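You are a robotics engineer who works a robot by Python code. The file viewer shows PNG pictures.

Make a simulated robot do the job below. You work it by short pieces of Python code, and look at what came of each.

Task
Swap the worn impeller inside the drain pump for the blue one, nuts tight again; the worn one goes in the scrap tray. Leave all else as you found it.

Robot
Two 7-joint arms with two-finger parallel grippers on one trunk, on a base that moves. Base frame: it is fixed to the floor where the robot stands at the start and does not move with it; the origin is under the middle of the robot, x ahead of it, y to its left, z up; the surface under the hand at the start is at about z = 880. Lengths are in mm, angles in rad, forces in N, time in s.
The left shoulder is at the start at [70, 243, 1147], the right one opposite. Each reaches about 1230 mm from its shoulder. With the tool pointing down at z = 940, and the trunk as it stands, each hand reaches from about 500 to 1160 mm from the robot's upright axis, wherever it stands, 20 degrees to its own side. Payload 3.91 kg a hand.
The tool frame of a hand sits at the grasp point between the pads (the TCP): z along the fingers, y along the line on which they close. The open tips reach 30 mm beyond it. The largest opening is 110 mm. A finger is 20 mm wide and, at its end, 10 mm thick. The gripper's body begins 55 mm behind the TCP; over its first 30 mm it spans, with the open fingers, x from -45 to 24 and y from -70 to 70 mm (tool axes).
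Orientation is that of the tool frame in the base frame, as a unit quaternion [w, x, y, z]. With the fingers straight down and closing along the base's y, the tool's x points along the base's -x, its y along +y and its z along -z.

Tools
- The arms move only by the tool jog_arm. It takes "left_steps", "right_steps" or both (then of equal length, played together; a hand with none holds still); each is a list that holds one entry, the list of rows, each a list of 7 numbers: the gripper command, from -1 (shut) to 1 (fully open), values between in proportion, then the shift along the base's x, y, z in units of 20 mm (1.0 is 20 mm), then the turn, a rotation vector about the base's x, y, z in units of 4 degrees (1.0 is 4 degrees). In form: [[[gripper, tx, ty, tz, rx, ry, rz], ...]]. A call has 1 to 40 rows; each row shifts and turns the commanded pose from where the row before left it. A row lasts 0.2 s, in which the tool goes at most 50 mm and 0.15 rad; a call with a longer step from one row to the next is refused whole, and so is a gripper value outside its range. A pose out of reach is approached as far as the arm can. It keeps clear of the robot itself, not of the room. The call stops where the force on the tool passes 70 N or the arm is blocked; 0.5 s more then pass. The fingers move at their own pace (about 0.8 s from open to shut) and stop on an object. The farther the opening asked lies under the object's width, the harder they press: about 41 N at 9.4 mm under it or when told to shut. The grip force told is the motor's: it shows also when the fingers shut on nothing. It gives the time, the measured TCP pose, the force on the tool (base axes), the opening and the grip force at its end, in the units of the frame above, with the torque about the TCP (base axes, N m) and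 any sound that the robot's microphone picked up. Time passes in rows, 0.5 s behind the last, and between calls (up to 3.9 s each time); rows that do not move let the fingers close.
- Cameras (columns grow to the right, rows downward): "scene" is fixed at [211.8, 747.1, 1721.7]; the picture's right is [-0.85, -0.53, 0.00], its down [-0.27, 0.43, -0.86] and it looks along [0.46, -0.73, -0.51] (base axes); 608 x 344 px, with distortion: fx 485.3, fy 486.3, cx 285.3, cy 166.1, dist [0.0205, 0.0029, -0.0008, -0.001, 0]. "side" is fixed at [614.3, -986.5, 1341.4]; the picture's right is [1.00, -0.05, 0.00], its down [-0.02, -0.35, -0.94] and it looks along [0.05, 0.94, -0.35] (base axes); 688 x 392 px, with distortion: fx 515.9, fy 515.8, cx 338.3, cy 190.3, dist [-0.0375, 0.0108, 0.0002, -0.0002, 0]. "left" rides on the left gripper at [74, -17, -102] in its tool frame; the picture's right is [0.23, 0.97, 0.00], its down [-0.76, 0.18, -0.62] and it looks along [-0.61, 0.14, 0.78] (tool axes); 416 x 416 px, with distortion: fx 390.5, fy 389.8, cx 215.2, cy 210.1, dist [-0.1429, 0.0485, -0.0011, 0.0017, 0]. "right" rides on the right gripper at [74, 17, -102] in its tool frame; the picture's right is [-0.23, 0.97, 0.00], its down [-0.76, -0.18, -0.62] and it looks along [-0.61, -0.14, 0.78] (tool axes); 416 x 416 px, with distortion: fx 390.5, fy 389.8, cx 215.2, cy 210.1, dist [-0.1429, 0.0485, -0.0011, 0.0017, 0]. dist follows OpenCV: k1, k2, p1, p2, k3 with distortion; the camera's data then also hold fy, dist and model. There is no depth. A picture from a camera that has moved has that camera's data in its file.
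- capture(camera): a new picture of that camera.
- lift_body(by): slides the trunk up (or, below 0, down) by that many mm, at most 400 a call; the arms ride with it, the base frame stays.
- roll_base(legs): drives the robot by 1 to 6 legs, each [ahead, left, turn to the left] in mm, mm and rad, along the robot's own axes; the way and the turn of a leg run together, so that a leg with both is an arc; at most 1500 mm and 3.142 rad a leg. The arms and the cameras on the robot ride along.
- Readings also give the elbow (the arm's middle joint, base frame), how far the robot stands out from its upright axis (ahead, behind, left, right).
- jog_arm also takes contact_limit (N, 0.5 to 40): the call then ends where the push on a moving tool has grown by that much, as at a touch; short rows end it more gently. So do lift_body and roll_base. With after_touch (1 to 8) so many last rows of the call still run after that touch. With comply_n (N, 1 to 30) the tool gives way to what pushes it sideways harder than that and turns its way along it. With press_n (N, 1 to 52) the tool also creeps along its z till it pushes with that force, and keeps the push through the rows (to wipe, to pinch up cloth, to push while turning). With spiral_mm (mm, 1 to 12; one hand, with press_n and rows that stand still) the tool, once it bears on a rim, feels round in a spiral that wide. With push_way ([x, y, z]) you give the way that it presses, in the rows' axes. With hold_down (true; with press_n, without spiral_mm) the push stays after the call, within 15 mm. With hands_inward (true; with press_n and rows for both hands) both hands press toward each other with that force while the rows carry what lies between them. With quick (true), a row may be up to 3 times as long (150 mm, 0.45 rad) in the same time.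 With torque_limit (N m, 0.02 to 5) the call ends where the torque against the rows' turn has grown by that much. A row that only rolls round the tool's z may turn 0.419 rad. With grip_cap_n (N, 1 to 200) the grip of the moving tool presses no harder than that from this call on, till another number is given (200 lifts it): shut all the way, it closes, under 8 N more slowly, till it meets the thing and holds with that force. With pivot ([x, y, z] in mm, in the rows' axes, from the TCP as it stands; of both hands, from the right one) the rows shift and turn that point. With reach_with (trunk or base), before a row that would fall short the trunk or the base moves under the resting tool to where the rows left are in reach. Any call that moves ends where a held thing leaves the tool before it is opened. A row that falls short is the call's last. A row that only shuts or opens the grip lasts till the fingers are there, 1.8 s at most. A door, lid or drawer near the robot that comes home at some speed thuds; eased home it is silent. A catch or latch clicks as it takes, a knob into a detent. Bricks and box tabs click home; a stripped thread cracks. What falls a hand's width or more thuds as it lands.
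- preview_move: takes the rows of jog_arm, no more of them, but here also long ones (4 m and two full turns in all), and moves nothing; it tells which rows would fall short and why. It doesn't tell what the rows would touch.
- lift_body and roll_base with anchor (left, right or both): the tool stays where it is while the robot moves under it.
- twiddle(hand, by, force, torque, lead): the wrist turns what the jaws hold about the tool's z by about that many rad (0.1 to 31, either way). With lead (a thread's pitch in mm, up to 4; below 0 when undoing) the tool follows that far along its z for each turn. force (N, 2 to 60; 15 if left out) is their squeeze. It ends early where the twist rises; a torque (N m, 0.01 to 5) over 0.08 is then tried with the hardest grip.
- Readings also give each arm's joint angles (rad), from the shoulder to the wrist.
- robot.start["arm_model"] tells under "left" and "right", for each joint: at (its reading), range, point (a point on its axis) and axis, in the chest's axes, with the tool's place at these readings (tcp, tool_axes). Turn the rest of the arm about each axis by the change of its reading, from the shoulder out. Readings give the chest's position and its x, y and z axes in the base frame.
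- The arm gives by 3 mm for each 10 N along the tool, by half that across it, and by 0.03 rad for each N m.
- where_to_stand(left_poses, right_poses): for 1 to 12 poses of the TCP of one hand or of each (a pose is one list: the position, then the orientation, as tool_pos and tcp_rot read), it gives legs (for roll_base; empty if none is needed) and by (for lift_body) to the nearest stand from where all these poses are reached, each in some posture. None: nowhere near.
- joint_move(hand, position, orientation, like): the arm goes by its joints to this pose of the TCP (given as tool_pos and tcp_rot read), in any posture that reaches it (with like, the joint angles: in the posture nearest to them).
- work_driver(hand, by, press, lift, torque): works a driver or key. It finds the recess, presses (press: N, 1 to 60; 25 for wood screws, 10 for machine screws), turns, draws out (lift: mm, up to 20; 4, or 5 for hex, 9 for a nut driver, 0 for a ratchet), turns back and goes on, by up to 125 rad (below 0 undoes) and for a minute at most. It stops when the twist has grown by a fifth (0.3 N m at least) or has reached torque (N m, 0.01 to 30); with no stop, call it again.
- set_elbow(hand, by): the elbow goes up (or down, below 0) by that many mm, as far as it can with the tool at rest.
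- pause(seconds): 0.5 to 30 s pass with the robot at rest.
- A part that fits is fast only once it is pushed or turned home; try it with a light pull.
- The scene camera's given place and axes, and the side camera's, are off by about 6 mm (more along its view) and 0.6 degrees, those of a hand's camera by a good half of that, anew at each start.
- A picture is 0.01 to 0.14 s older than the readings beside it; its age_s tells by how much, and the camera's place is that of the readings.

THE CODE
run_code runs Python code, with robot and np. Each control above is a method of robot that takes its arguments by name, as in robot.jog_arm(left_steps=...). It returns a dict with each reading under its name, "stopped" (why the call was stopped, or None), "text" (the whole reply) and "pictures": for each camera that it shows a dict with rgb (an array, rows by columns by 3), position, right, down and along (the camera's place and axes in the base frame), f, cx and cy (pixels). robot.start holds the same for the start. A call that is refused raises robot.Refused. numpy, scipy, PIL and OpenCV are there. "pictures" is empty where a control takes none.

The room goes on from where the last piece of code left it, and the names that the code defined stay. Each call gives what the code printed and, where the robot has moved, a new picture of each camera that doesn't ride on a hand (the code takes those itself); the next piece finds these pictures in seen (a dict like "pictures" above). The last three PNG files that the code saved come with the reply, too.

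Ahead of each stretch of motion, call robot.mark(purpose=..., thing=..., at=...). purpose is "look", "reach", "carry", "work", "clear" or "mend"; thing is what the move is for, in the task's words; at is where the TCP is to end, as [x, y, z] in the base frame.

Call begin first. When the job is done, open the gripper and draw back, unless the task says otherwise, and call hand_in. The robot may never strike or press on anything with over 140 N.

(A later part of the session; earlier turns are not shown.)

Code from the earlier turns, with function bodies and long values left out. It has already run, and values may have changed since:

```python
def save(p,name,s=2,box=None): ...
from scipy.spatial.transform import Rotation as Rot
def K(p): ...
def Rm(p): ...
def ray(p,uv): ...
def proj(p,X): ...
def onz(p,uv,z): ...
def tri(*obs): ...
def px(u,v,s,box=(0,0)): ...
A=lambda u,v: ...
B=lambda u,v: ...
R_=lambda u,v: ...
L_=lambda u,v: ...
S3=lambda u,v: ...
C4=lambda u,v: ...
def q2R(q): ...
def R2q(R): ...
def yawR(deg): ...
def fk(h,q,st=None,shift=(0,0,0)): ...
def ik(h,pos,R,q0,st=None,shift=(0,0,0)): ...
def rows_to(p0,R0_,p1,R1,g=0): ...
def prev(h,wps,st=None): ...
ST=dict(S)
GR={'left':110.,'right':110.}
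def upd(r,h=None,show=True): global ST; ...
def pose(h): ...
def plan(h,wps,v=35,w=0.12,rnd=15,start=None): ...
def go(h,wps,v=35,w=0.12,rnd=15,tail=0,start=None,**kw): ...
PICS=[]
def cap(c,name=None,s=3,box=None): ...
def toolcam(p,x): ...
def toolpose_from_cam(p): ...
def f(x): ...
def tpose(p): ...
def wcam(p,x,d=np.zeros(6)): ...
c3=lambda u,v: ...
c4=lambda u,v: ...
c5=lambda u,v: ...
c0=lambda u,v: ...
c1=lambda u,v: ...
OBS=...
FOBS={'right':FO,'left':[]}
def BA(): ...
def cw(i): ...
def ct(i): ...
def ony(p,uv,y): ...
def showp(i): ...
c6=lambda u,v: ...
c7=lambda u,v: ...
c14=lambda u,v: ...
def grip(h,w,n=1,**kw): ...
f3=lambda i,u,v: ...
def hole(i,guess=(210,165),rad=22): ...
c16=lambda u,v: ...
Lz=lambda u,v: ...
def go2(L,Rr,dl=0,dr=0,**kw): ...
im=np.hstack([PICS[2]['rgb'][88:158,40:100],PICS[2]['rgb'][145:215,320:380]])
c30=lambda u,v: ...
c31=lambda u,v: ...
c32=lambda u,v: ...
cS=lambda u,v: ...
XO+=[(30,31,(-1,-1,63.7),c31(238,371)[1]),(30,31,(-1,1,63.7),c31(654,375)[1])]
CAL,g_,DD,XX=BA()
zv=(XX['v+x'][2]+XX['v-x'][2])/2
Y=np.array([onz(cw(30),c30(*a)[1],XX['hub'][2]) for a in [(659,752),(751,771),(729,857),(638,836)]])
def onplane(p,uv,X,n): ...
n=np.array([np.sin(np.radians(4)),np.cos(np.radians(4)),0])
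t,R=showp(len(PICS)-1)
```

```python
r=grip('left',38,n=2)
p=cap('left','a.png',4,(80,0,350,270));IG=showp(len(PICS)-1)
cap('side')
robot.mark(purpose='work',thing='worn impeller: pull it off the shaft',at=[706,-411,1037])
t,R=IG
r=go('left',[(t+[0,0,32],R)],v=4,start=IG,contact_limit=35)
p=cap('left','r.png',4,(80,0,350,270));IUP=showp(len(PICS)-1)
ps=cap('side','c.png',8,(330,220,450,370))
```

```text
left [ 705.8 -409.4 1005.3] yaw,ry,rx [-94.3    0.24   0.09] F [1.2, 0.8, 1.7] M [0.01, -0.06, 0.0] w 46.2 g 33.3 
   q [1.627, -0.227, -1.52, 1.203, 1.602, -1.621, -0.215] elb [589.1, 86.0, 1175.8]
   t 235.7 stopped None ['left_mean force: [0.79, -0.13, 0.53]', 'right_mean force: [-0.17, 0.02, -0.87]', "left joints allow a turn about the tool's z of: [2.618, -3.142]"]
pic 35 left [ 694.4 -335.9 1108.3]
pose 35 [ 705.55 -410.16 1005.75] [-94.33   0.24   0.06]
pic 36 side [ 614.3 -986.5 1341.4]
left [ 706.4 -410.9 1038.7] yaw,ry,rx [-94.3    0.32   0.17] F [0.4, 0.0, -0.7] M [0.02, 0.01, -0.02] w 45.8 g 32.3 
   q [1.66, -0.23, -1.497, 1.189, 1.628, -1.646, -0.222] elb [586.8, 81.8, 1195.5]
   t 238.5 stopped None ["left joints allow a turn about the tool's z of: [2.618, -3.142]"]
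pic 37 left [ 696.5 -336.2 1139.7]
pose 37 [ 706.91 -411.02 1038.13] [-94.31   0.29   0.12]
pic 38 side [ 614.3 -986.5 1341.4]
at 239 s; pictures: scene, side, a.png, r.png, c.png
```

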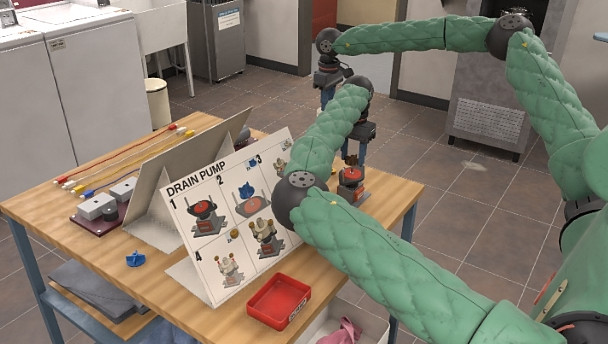

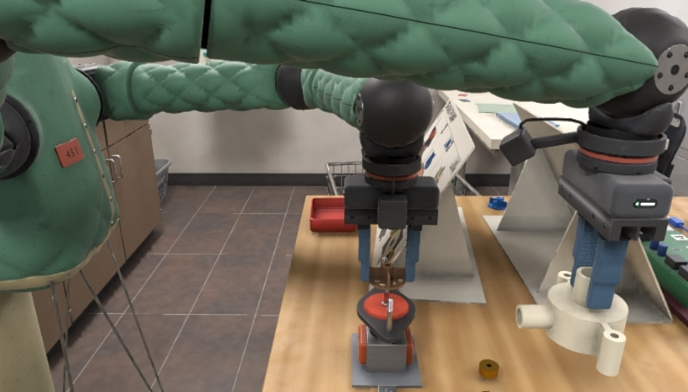

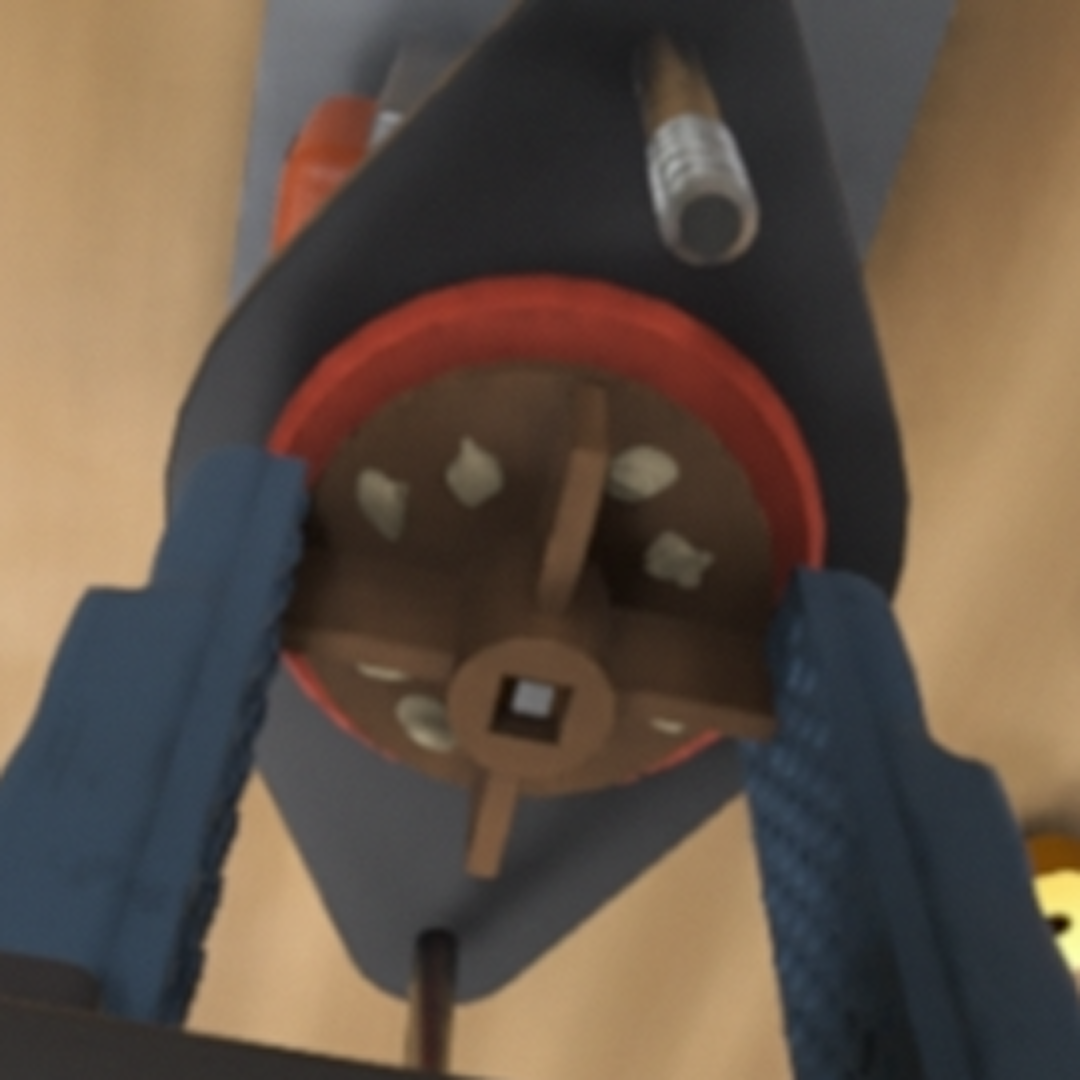

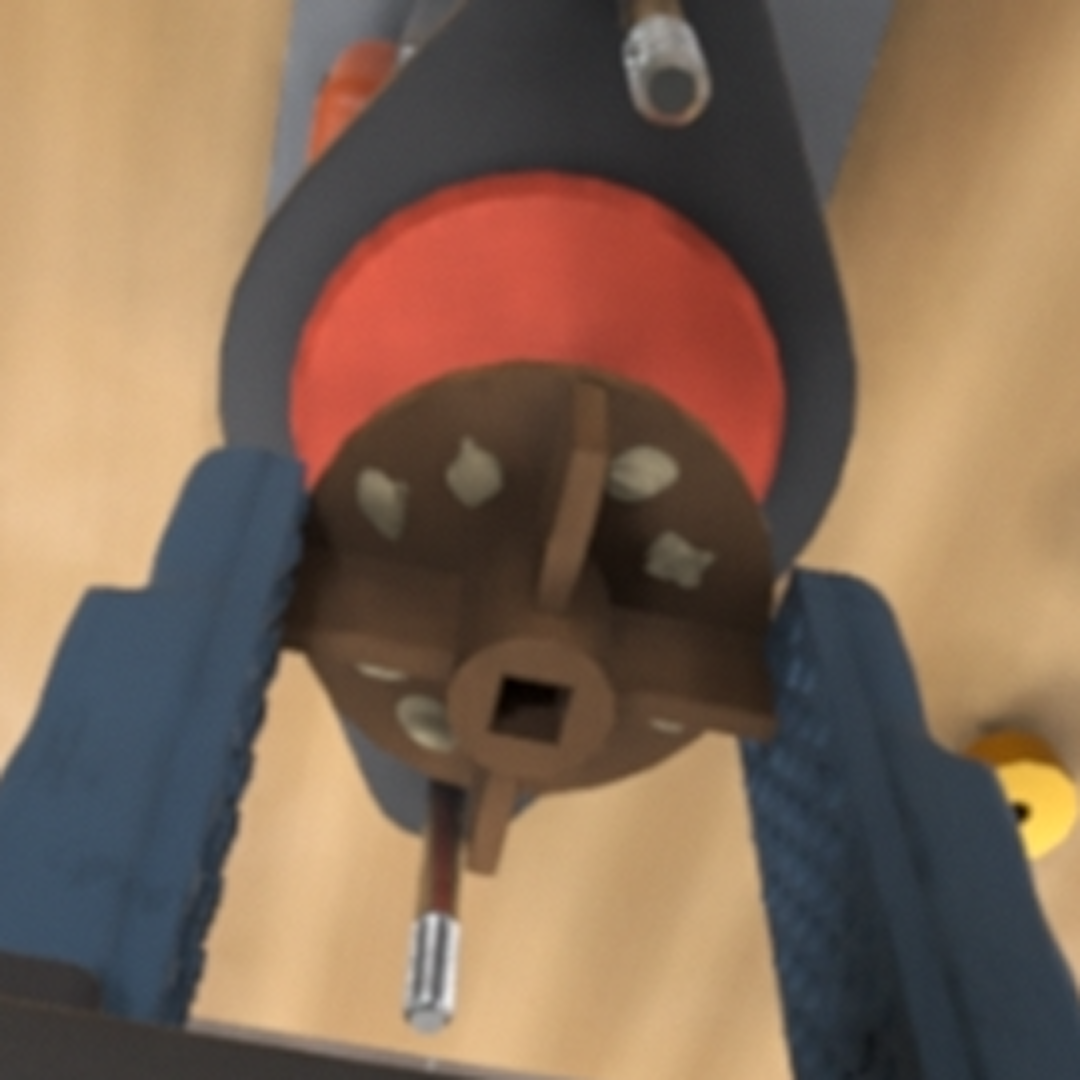

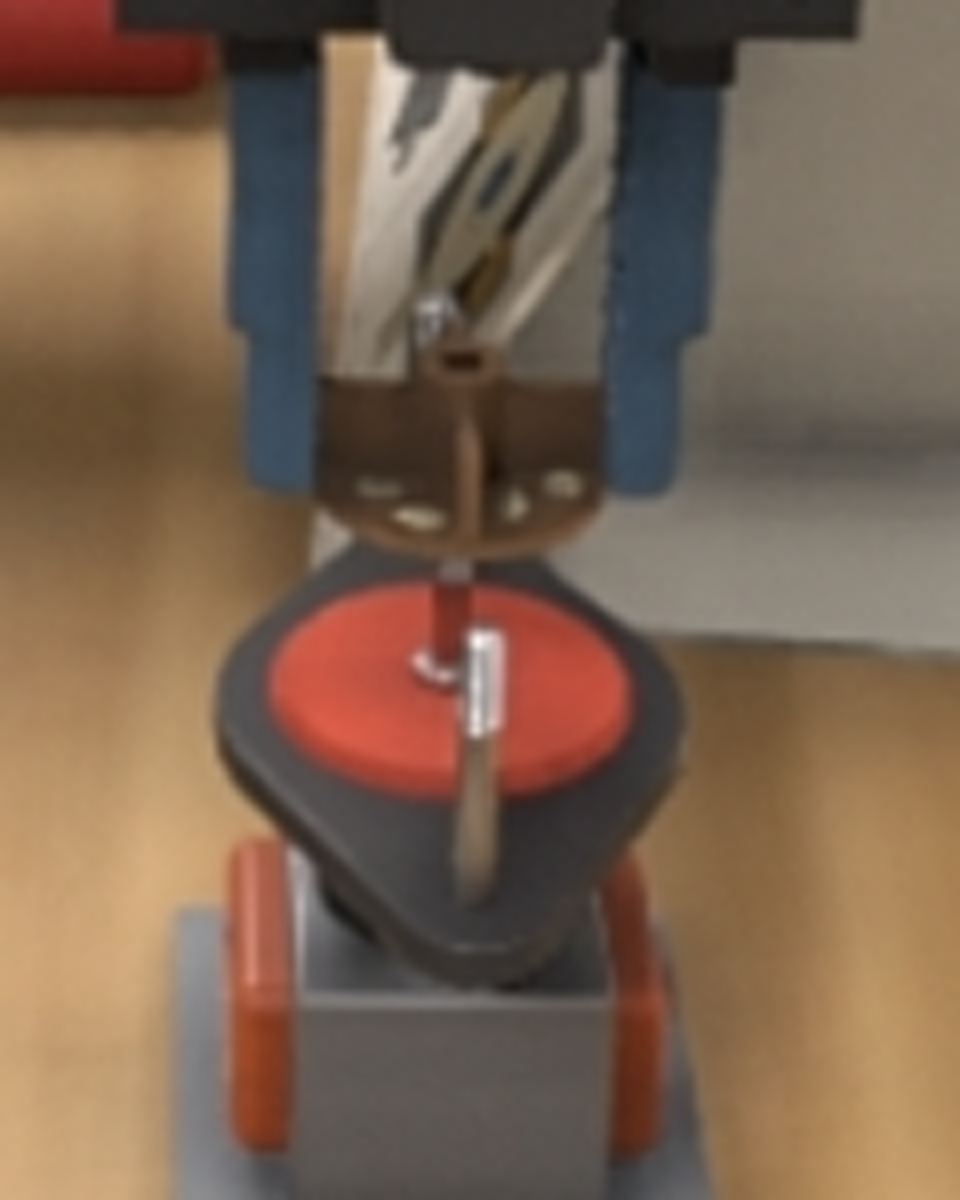

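```python
robot.mark(purpose='carry',thing='worn impeller to the scrap tray',at=[654,76,917])
t,R=IUP
w=[(t+[0,0,48],R),([670,-250,1085],yawR(-82)),([654,76,1010],yawR(-50)),([654,76,924],yawR(-50))]
rows,_,Y=plan('left',w,v=38,rnd=16,start=IUP);print(robot.preview_move(left_steps=[rows])['text']);print(Y[:5,:3])
r=go('left',w,v=38,rnd=16,start=IUP)
r=upd(robot.jog_arm(left_steps=[[[38/55-1,0,0,-0.1,0,0,0]]*7],contact_limit=3),'left')
p=cap('left','r.png',2);showp(len(PICS)-1)
```

```text
every row is in reach
[[ 706.91 -411.02 1038.13]
 [ 706.91 -411.   1045.58]
 [ 706.75 -410.3  1064.78]
 [ 703.8  -397.45 1083.89]
 [ 695.93 -363.12 1085.79]]
left [653.2  76.4 923.7] yaw,ry,rx [-50.05  -0.15   0.06] F [1.3, -0.7, 0.1] M [-0.03, -0.03, -0.03] w 45.8 g 32.3 
   q [1.527, 0.695, -1.571, 2.072, 1.515, -1.559, 0.504] elb [508.3, 561.1, 1126.4]
   t 243.1 stopped None ["left joints allow a turn about the tool's z of: [3.491, -2.443]"]
left [654.   75.8 916.3] yaw,ry,rx [-50.05   0.    -0.  ] F [-0.9, -0.5, 1.3] M [0.02, -0.02, -0.02] w 45.8 g 32.1 
   q [1.518, 0.696, -1.574, 2.07, 1.506, -1.553, 0.503] elb [508.7, 561.2, 1124.4]
   t 244.9 stopped stopped in row 7 (left hand): the force on the tool changed by as much as was asked; the commanded pose now lies on the row's line, as far along as the tool got ["left joints allow a turn about the tool's z of: [3.491, -2.443]", "stopped in row 7 (left hand): the force on the tool changed by as much as was asked; the commanded pose now lies on the row's line, as far along as the tool got"]
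pic 39 left [ 592.7  121.8 1018.4]
pose 39 [653.75  75.99 916.38] [-50.04  -0.07   0.05]
at 245 s; pictures: scene, side, r.png
```

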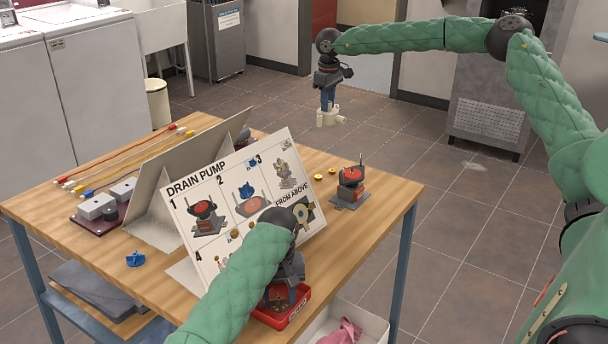

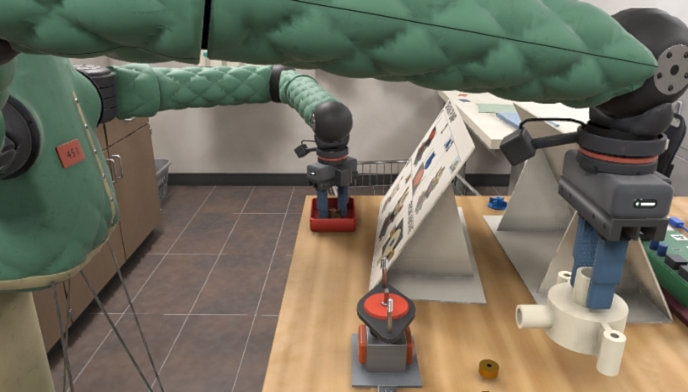

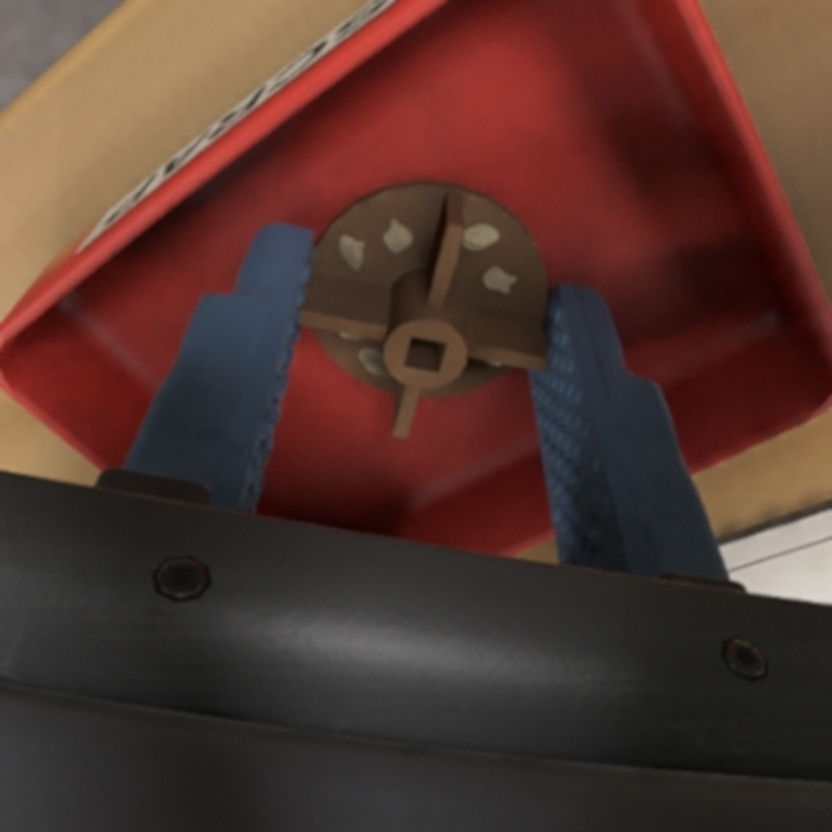

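```python
def quad(a,b,c,d,n=40):
    u,v=np.meshgrid(np.linspace(0,1,n),np.linspace(0,1,n));u=u.ravel()[:,None];v=v.ravel()[:,None]
    a,b,c,d=map(np.array,(a,b,c,d));return (1-u)*(1-v)*a+u*(1-v)*b+u*v*c+(1-u)*v*d
BP=np.r_[quad([775,162,880],XX['b1TL'],XX['b1TR'],[703,-250,880]),quad([1185,67,880],XX['b2TL'],[1021,-335,1140],[1165,-347,880])]
def segd(Pn,a,b):
    d=b-a;s=np.clip((Pn-a)@d/(d@d),0,1);return np.linalg.norm(Pn-a-s[:,None]*d,axis=1).min()
def boxd(Q,lo,hi): return np.linalg.norm(np.maximum(0,np.maximum(np.array(lo)-Q,Q-np.array(hi))),axis=1).min()
def clear(h,Y):
    q=np.array(ST[h+'_joint angles'])
    for y in Y:
        R=Rot.from_quat(y[3:]);q,e=ik(h,y[:3],R,q,ST);el=fk(h,q,ST)[0][3];wr=y[:3]+R.apply([0,0,-190])
        Q=R.inv().apply(BP-y[:3]);sy=-17 if h=='left' else 17
        print(y[:3].round(),'el',el.round(),'fore %.0f body %.0f cam %.0f'%(segd(BP,wr,el)-45,min(boxd(Q,[-26,-70,-105],[26,70,30]),boxd(Q,[-45,-22,-120],[0,22,-55])),boxd(Q,[30,sy-30,-160],[118,sy+30,-85])),q.round(2))
def leanR(yaw,lean): return yawR(yaw)*Rot.from_euler('y',-lean,degrees=True)
RB=leanR(-50,10);print(RB.apply([0,0,1]))
BL=np.array([1051,137,904.])
u130=np.array([np.cos(np.radians(130)),np.sin(np.radians(130)),0])
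G=BL+[0,0,-12]-RB.apply([0,0,22]);print(G)
PRE=G+u130*30+[0,0,42]
t,R=tpose(PICS[39])
w=[(t+[0,0,65],R,60),([720,265,985],yawR(-50),62),([930,275,985],RB),(PRE,RB)]
GR['left']=56
rows,_,Y=plan('left',w,v=35,rnd=18,start=(t,R));print(robot.preview_move(left_steps=[rows])['text'])
clear('left',np.r_[Y,[np.r_[G,RB.as_quat()]]])
ps=cap('side','c.png',12,(350,250,420,340))
```

```text
[ 0.11 -0.13 -0.98]
[1048.54  139.93  913.67]
every row is in reach
[654.  76. 916.] el [ 513.  556. 1119.] fore 158 body 40 cam 164 [ 1.51  0.68 -1.58  2.04  1.5  -1.55  0.49]
[654.  76. 923.] el [ 513.  556. 1122.] fore 161 body 42 cam 167 [ 1.52  0.68 -1.58  2.04  1.51 -1.56  0.49]
[654.  76. 942.] el [ 513.  556. 1131.] fore 170 body 50 cam 176 [ 1.54  0.68 -1.56  2.04  1.54 -1.57  0.49]
[655.  79. 969.] el [ 512.  559. 1145.] fore 183 body 63 cam 189 [ 1.57  0.69 -1.54  2.04  1.58 -1.6   0.48]
[663. 101. 981.] el [ 501.  574. 1150.] fore 186 body 66 cam 192 [ 1.58  0.72 -1.53  2.04  1.59 -1.61  0.44]
[674. 133. 982.] el [ 483.  596. 1151.] fore 181 body 62 cam 188 [ 1.58  0.77 -1.53  2.03  1.59 -1.61  0.38]
[685. 166. 983.] el [ 466.  615. 1150.] fore 177 body 62 cam 184 [ 1.58  0.82 -1.53  2.01  1.59 -1.61  0.32]
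[697. 199. 984.] el [ 448.  633. 1150.] fore 173 body 78 cam 186 [ 1.58  0.87 -1.53  1.99  1.59 -1.62  0.25]
[709. 232. 984.] el [ 432.  648. 1150.] fore 175 body 94 cam 194 [ 1.58  0.91 -1.53  1.97  1.59 -1.62  0.19]
[725. 259. 985.] el [ 422.  657. 1150.] fore 176 body 103 cam 201 [ 1.58  0.93 -1.52  1.93  1.59 -1.61  0.12]
[755. 267. 985.] el [ 428.  652. 1149.] fore 164 body 90 cam 190 [ 1.57  0.92 -1.52  1.86  1.58 -1.59  0.07]
[790. 268. 985.] el [ 440.  641. 1147.] fore 148 body 71 cam 173 [ 1.57  0.89 -1.51  1.78  1.58 -1.57  0.02]
[825. 270. 985.] el [ 453.  628. 1145.] fore 135 body 53 cam 156 [ 1.56  0.85 -1.51  1.69  1.57 -1.54 -0.03]
[860. 272. 985.] el [ 467.  614. 1143.] fore 126 body 50 cam 143 [ 1.56  0.82 -1.5   1.6   1.57 -1.52 -0.09]
[895. 273. 985.] el [ 481.  598. 1141.] fore 121 body 61 cam 135 [ 1.55  0.78 -1.49  1.51  1.57 -1.49 -0.14]
[927. 269. 984.] el [ 497.  579. 1139.] fore 116 body 68 cam 128 [ 1.55  0.73 -1.49  1.42  1.57 -1.47 -0.19]
[953. 249. 978.] el [ 516.  553. 1137.] fore 96 body 58 cam 109 [ 1.54  0.67 -1.49  1.34  1.57 -1.46 -0.21]
[975. 224. 972.] el [ 536.  523. 1134.] fore 74 body 48 cam 91 [ 1.54  0.61 -1.49  1.26  1.56 -1.45 -0.22]
[998. 198. 965.] el [ 554.  490. 1132.] fore 59 body 53 cam 74 [ 1.54  0.54 -1.49  1.18  1.56 -1.44 -0.24]
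[1015.  179.  960.] el [ 566.  464. 1131.] fore 51 body 57 cam 64 [ 1.53  0.48 -1.5   1.11  1.56 -1.44 -0.26]
[1025.  167.  957.] el [ 573.  447. 1130.] fore 46 body 63 cam 61 [ 1.53  0.45 -1.5   1.06  1.56 -1.44 -0.27]
[1029.  163.  956.] el [ 576.  440. 1129.] fore 44 body 66 cam 61 [ 1.53  0.44 -1.5   1.04  1.56 -1.43 -0.27]
[1049.  140.  914.] el [ 587.  404. 1110.] fore 37 body 55 cam 78 [ 1.5   0.37 -1.51  0.94  1.54 -1.39 -0.31]
pic 40 side [ 614.3 -986.5 1341.4]
at 245 s; pictures: scene, side, c.png
```

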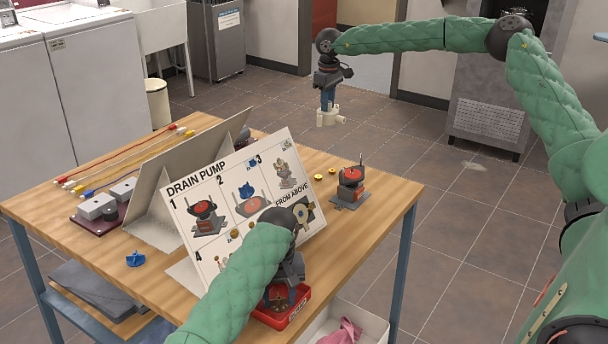

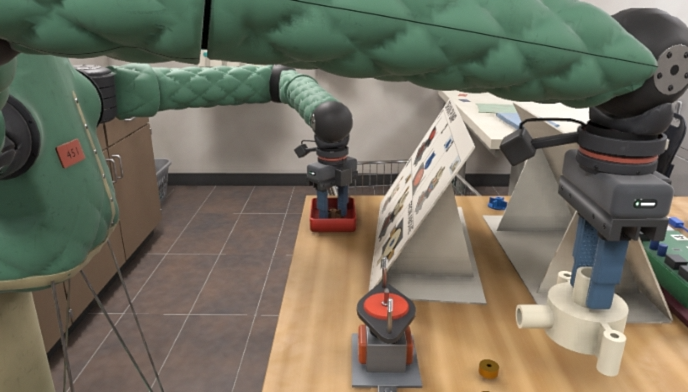

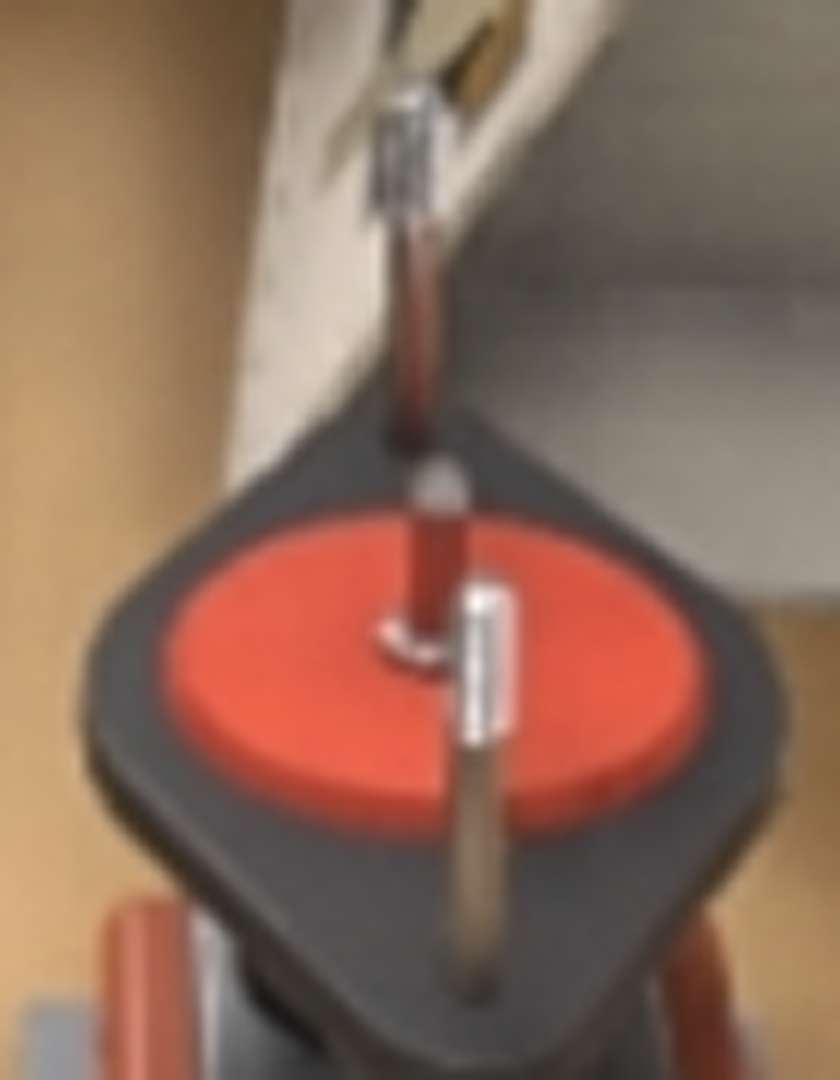

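```python
robot.mark(purpose='clear',thing='worn impeller, left in the scrap tray',at=[654,76,980])
grip('left',56)
robot.mark(purpose='reach',thing='blue impeller',at=[1049,140,914])
r=go('left',w,v=35,rnd=18,start=(t,R))
p=cap('left','r.png',6,(90,50,320,250));showp(len(PICS)-1)
```

```text
left [653.1  76.2 915.9] yaw,ry,rx [-50.05   0.    -0.  ] F [0.3, -0.5, -0.4] M [0.01, -0.04, -0.01] w 55.9 g 0.1 
   q [1.517, 0.695, -1.574, 2.07, 1.504, -1.555, 0.504] elb [507.2, 558.7, 1123.1]
   t 245.5 stopped None ['left_mean force: [0.44, -0.22, 1.0]', 'right_mean force: [0.08, -0.18, -0.71]', "left joints allow a turn about the tool's z of: [3.491, -2.443]"]
left [1028.6  163.2  954.8] yaw,ry,rx [-50.32  -6.41  -7.71] F [0.8, 0.6, -0.3] M [0.0, 0.02, 0.06] w 59.9 g 0.0 
   q [1.534, 0.468, -1.484, 1.1, 1.545, -1.44, -0.241] elb [569.9, 453.5, 1132.2]
   t 250.2 stopped None ["left joints allow a turn about the tool's z of: [2.618, -3.142]"]
pic 41 left [ 956.3  220.1 1042.9]
pose 41 [1028.2   162.69  954.97] [-50.28  -6.44  -7.59]
at 250 s; pictures: scene, side, r.png
```

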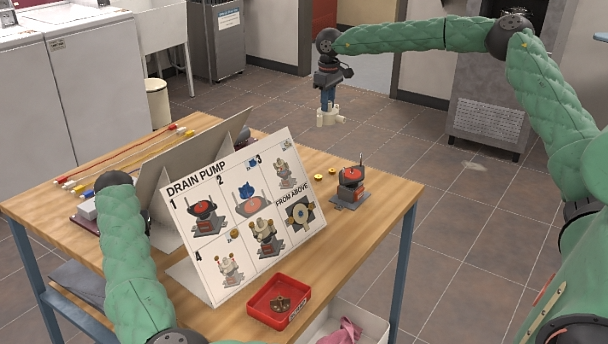

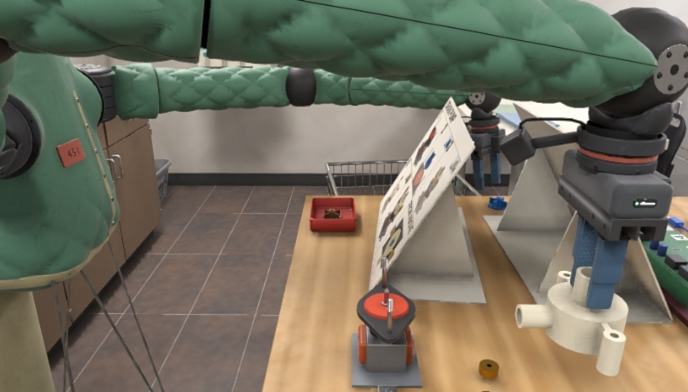

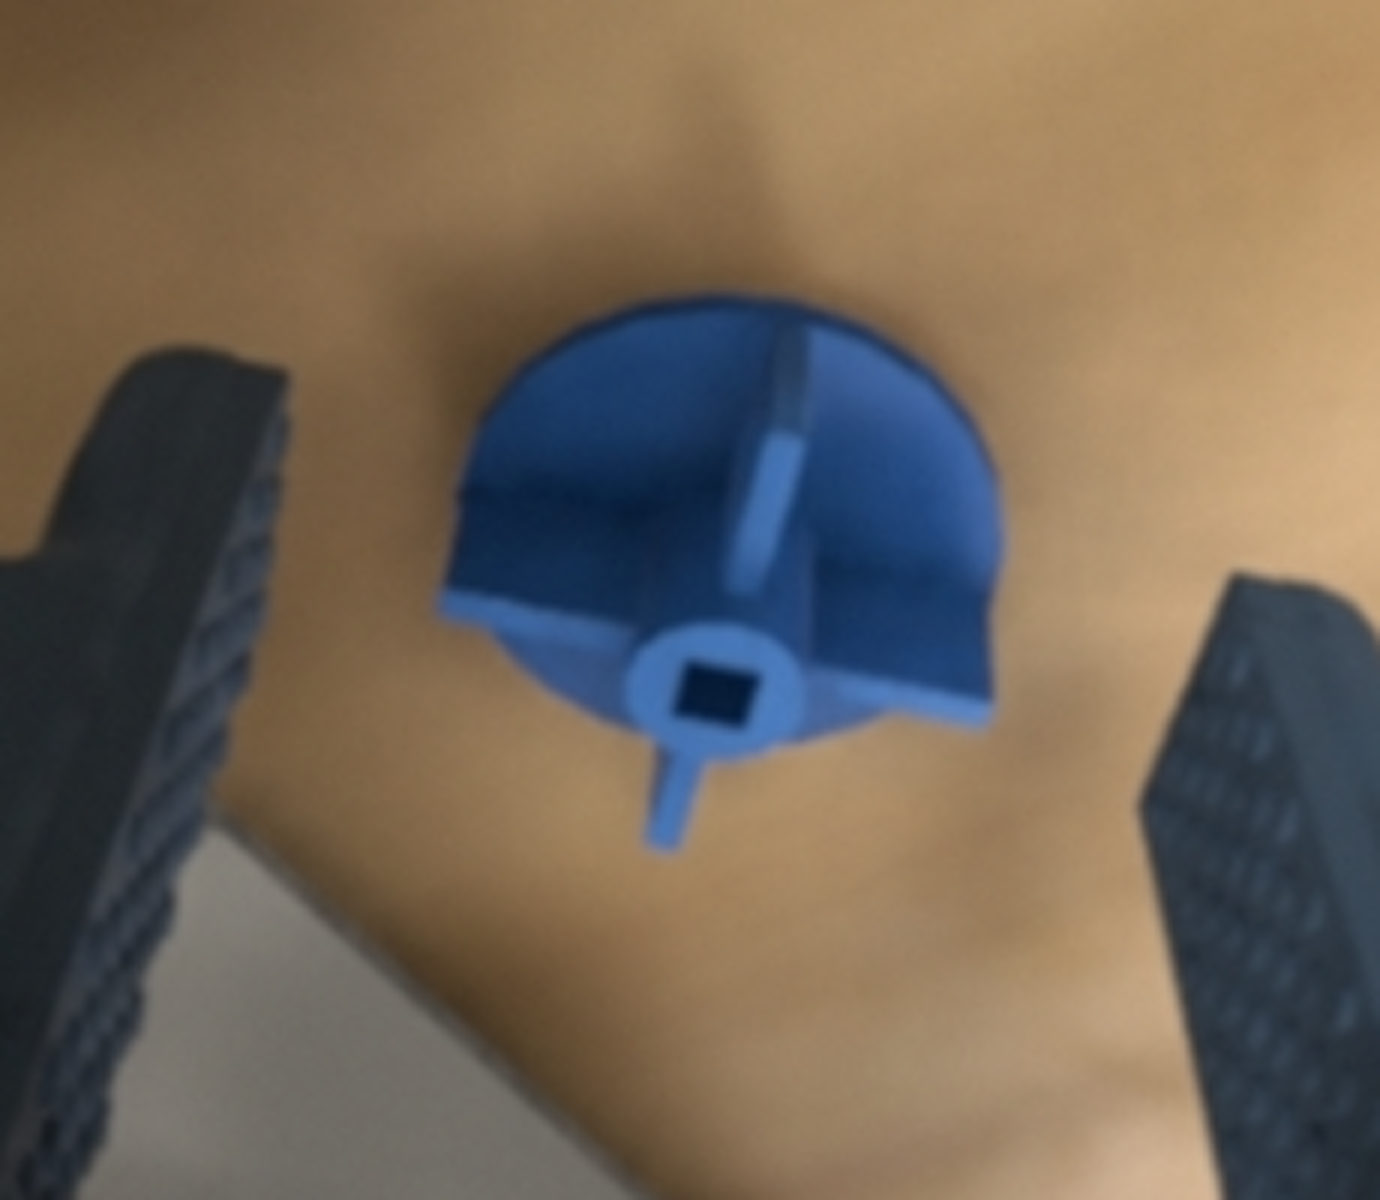

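```python
c41=lambda u,v:(41,px(u,v,6,(90,50)))
c35=lambda u,v:(35,px(u,v,4,(80,0)));c33=lambda u,v:(33,px(u,v,4,(80,0)));c37=lambda u,v:(37,px(u,v,4,(80,0)))
OBS['hub'].append(c33(532,712));OBS['studL']+= [c33(708,224),c37(672,91)];OBS['studR'].append(c37(428,1019))
CAL,g_,DD,XX=BA()
for z in (897,899,901):
    Y=np.array([onz(cw(41),c41(*a)[1],z) for a in [(439,600),(992,716),(661,850),(788,431)]])
    print(z,Y.mean(0),np.linalg.norm(Y[1]-Y[0]),np.linalg.norm(Y[3]-Y[2]),np.degrees(np.arctan2(*(Y[1]-Y[0])[[1,0]])),np.degrees(np.arctan2(*(Y[3]-Y[2])[[1,0]])),onz(cw(41),c41(717,694)[1],z+4.7))
```

```text
right [-0.36  2.51  0.47] [-0.02 -0.02  0.13]
left [ 1.49  0.57 -2.5 ] [-0.03 -0.22 -0.06]
side [ 3.05 -5.17  1.71] [0.22 0.46 0.1 ]
scene [-2.09  2.53 -3.9 ] [-0.3  -0.62 -0.36]
g [9.58 0.86] res [-0.11 -0.06 -0.38 -0.27  0.41  0.08 -0.33 -0.26  0.14  0.19 -0.21  0.08  0.48 -0.59  0.09 -0.11  0.21  0.01 -0.49 -0.39  0.43  1.01 -0.   -0.32
 -0.33  0.34  0.15 -0.22  0.45  0.05  0.71 -0.34  0.18 -0.01 -0.31  0.02 -0.13  0.24 -0.07 -0.29  0.38  1.06 -0.22  0.33  0.32 -0.4  -0.14 -0.51
 -0.07  0.1  -0.5   0.17 -0.14  0.12 -0.81  0.03  0.74 -1.02 -0.08  0.43  0.59  0.65 -0.15  0.65 -0.18  0.25 -0.34  0.17  0.3  -0.13  0.19 -0.11
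 -0.13 -0.23  0.02 -0.17  0.34  0.03 -0.1   0.11 -0.1  -0.03  0.26 -0.06 -0.15 -0.04  0.44  0.01  0.16 -0.05 -0.1  -0.05  0.04  0.09  1.13  1.87
  1.37 -1.67 -0.19 -0.39 -0.21  0.31 -0.98 -1.1  -1.05  0.9  -0.26 -0.3  -0.26  0.23  0.34  0.28  0.02  0.23 -0.74 -1.09 -0.46  0.5  -0.06 -0.04
 -0.01 -0.03 -1.18 -0.6  -0.29 -0.19  0.05 -0.06 -0.02 -0.37  0.99  0.11  0.52  0.38 -0.42  0.32  0.18  0.19 -0.34  1.25  0.51 -0.45 -0.06  0.38
  0.04 -0.44  0.33  0.15  0.12 -0.36  0.71  0.03 -0.52 -0.19 -0.32 -0.32 -0.74  0.21  0.26 -1.27 -0.27  0.6   0.1   0.31  0.05  0.51  0.15 -0.48]
nutR [ 702.15 -467.07 1017.79] +- [0.34 0.39 0.54]
nutL [ 709.2  -361.65 1018.06] +- [0.41 0.54 0.74]
inlet [ 705.93 -410.99 1032.  ] +- [0.35 0.33 0.51]
pl-- [ 657.45 -462.62  884.17] +- [0.66 0.69 1.11]
pl+- [ 746.45 -468.51  883.72] +- [0.61 0.68 1.27]
outlet [ 641.98 -406.82  984.83] +- [0.57 0.56 0.83]
tab [ 534.09 -602.24  879.86] +- [0.73 1.19 1.79]
pl-+ [ 665.38 -353.74  885.74] +- [0.77 0.95 2.18]
pl++ [ 753.73 -360.16  883.61] +- [0.72 1.1  2.69]
studR [ 702.31 -467.   1012.89] +- [0.31 0.48 0.54]
studL [ 709.72 -361.25 1013.2 ] +- [0.34 0.33 0.69]
hub [ 706.14 -410.83  994.95] +- [0.31 0.45 0.67]
v+x [ 729.49 -412.68  990.16] +- [0.39 0.46 0.74]
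v-x [ 683.28 -409.36  990.34] +- [0.36 0.45 0.73]
nut2 [ 839.18 -449.72  895.23] +- [2.22 1.21 3.26]
b1TL [ 919.79  136.94 1139.52] +- [2.23 2.97 2.3 ]
b2TL [1040.66   74.92 1139.84] +- [2.25 2.93 2.24]
b1FL [960.91 129.8  882.07] +- [2.23 2.7  2.79]
b2FL [998.23  76.08 881.83] +- [2.16 2.66 2.67]
b2FLfar [1181.04   66.72  887.75] +- [3.89 1.61 4.47]
b1TR [ 850.11 -276.88 1144.52] +- [1.11 2.15 1.16]
bluehub [1051.5   137.23  902.77] +- [2.42 1.62 3.7 ]
2 [ 904.77  -10.67 1224.71] [0.07 0.02 0.06]
3 [ 563.32 -480.55 1144.74] [ 0.22 -0.15  0.14]
4 [ 701.01 -468.28 1087.7 ] [-0.    0.15 -0.74]
6 [ 701.12 -467.07 1037.5 ] [ 0.3  -0.07  0.67]
15 [ 709.91 -355.61 1064.75] [ 0.    0.29 -0.38]
24 [ 703.7  -412.05 1070.6 ] [-0.09  0.41 -0.67]
25 [ 707.51 -410.18 1037.74] [-0.06 -0.08 -0.03]
30 [ 703.46 -409.75 1060.23] [-0.29 -0.51  0.3 ]
33 [ 706.1  -410.71 1005.14] [0.31 0.22 0.07]
37 [ 706.44 -411.27 1038.71] [-0.48 -0.25  0.58]
897 [1053.77  138.31  897.  ] 47.4248047103578 47.515459807936566 39.44144148318595 129.75707418701634 [1053.61  138.48  901.7 ]
899 [1052.45  139.45  899.  ] 46.78328529808348 46.87271409636024 39.44144148318614 129.75707418701634 [1052.25  139.65  903.7 ]
901 [1051.13  140.59  901.  ] 46.14176588580927 46.22996838478393 39.44144148318607 129.75707418701631 [1050.89  140.83  905.7 ]
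at 250 s; pictures: none, as the robot has not moved
```

```python
RB=leanR(-50.4,10);G=np.array([1052.2,139.7,893])-RB.apply([0,0,22])
r=go('left',[(G,RB,57)],v=12,start=tpose(PICS[41]))
p=cap('left','r.png',6,(90,50,320,250));showp(len(PICS)-1);print(G)
```

```text
left [1051.2  143.5  914.9] yaw,ry,rx [-50.66  -6.18  -7.62] F [0.5, -0.4, 0.4] M [0.0, -0.01, 0.03] w 57.3 g 0.0 
   q [1.496, 0.396, -1.482, 0.99, 1.525, -1.408, -0.293] elb [579.6, 417.9, 1111.7]
   t 252.0 stopped None ["left joints allow a turn about the tool's z of: [2.618, -3.316]"]
pic 42 left [ 981.1  202.1 1002.1]
pose 42 [1051.5   143.54  914.49] [-50.66  -6.18  -7.58]
[1049.76  142.64  914.67]
at 252 s; pictures: scene, side, r.png
```

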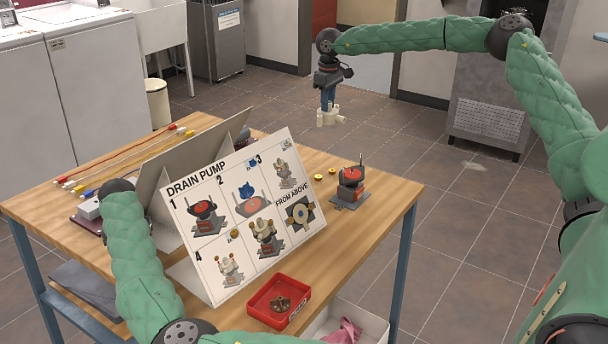

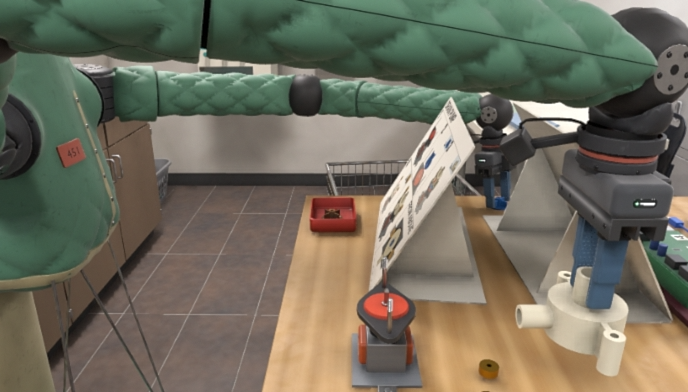

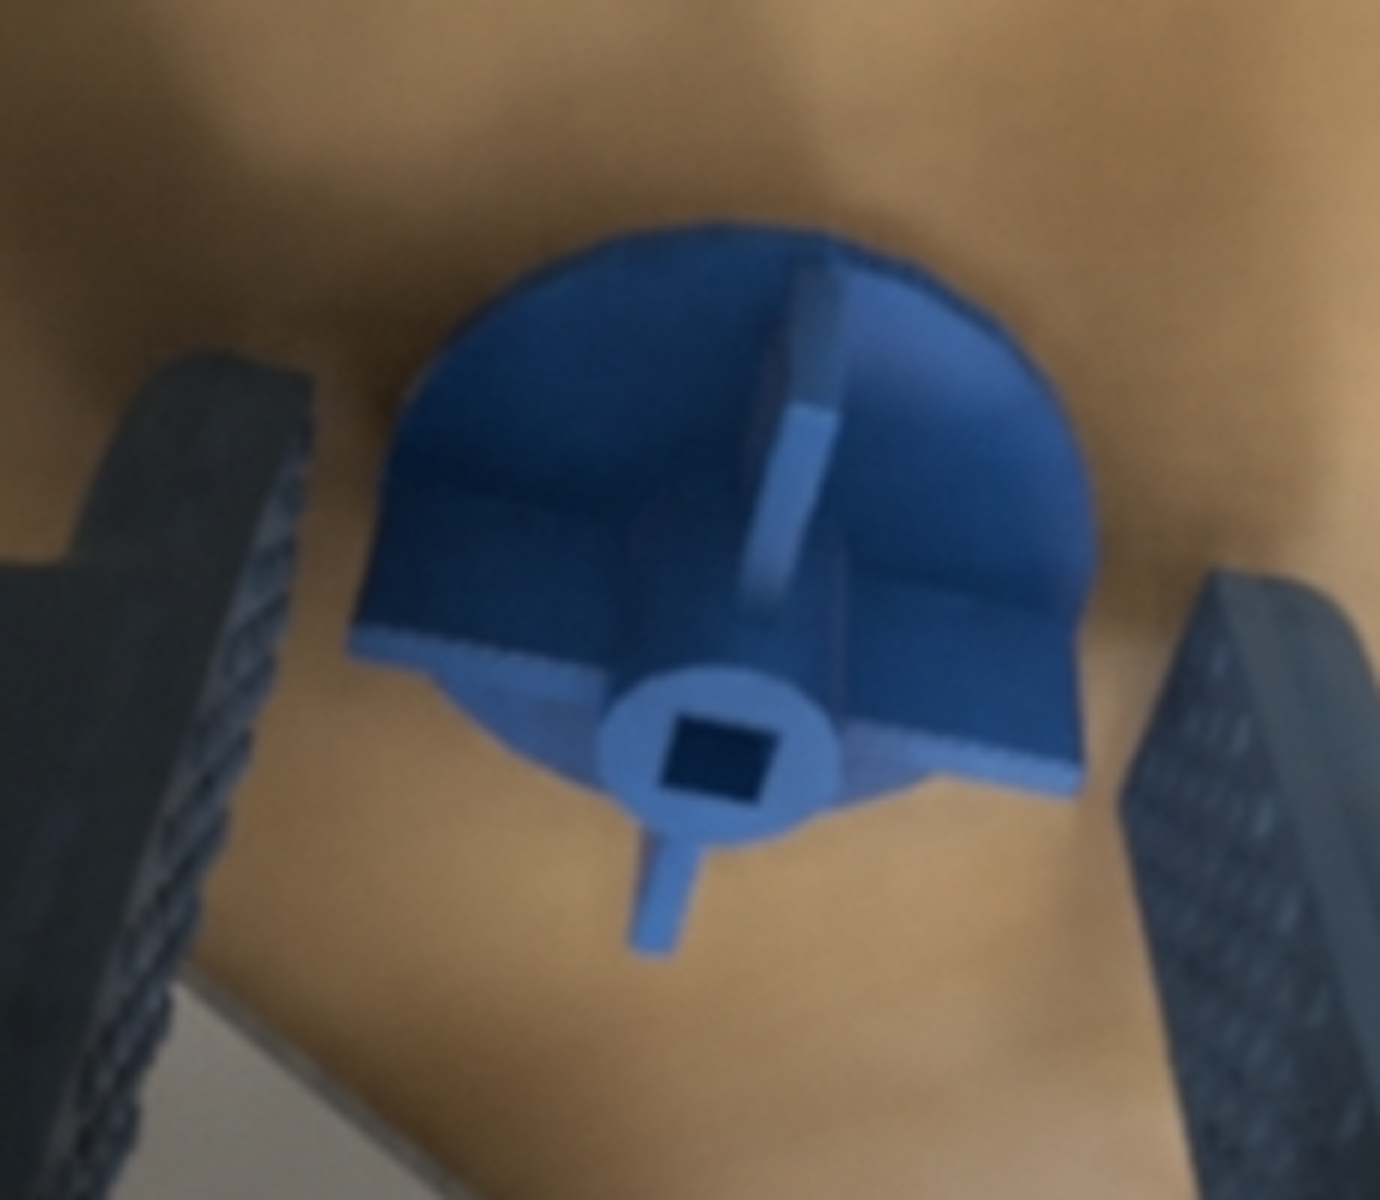

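```python
r=grip('left',36,n=2)
p=cap('left','r.png',6,(90,50,320,250));BG=showp(len(PICS)-1)
save(PICS[39],'a.png',6,(90,50,320,250))
```

```text
left [1051.5  143.8  915.3] yaw,ry,rx [-50.7   -6.39  -7.98] F [-0.6, 0.1, 2.0] M [-0.04, 0.03, 0.01] w 45.8 g 40.4 
   q [1.494, 0.398, -1.478, 0.991, 1.527, -1.403, -0.295] elb [583.1, 420.6, 1110.8]
   t 253.0 stopped None ['left_mean force: [0.19, -0.29, 0.59]', 'right_mean force: [-0.06, 0.37, -0.97]', "left joints allow a turn about the tool's z of: [2.618, -3.316]"]
pic 43 left [ 980.   202.  1003.2]
pose 43 [1051.3   143.28  915.64] [-50.71  -6.42  -7.99]
at 253 s; pictures: scene, side, r.png, a.png
```

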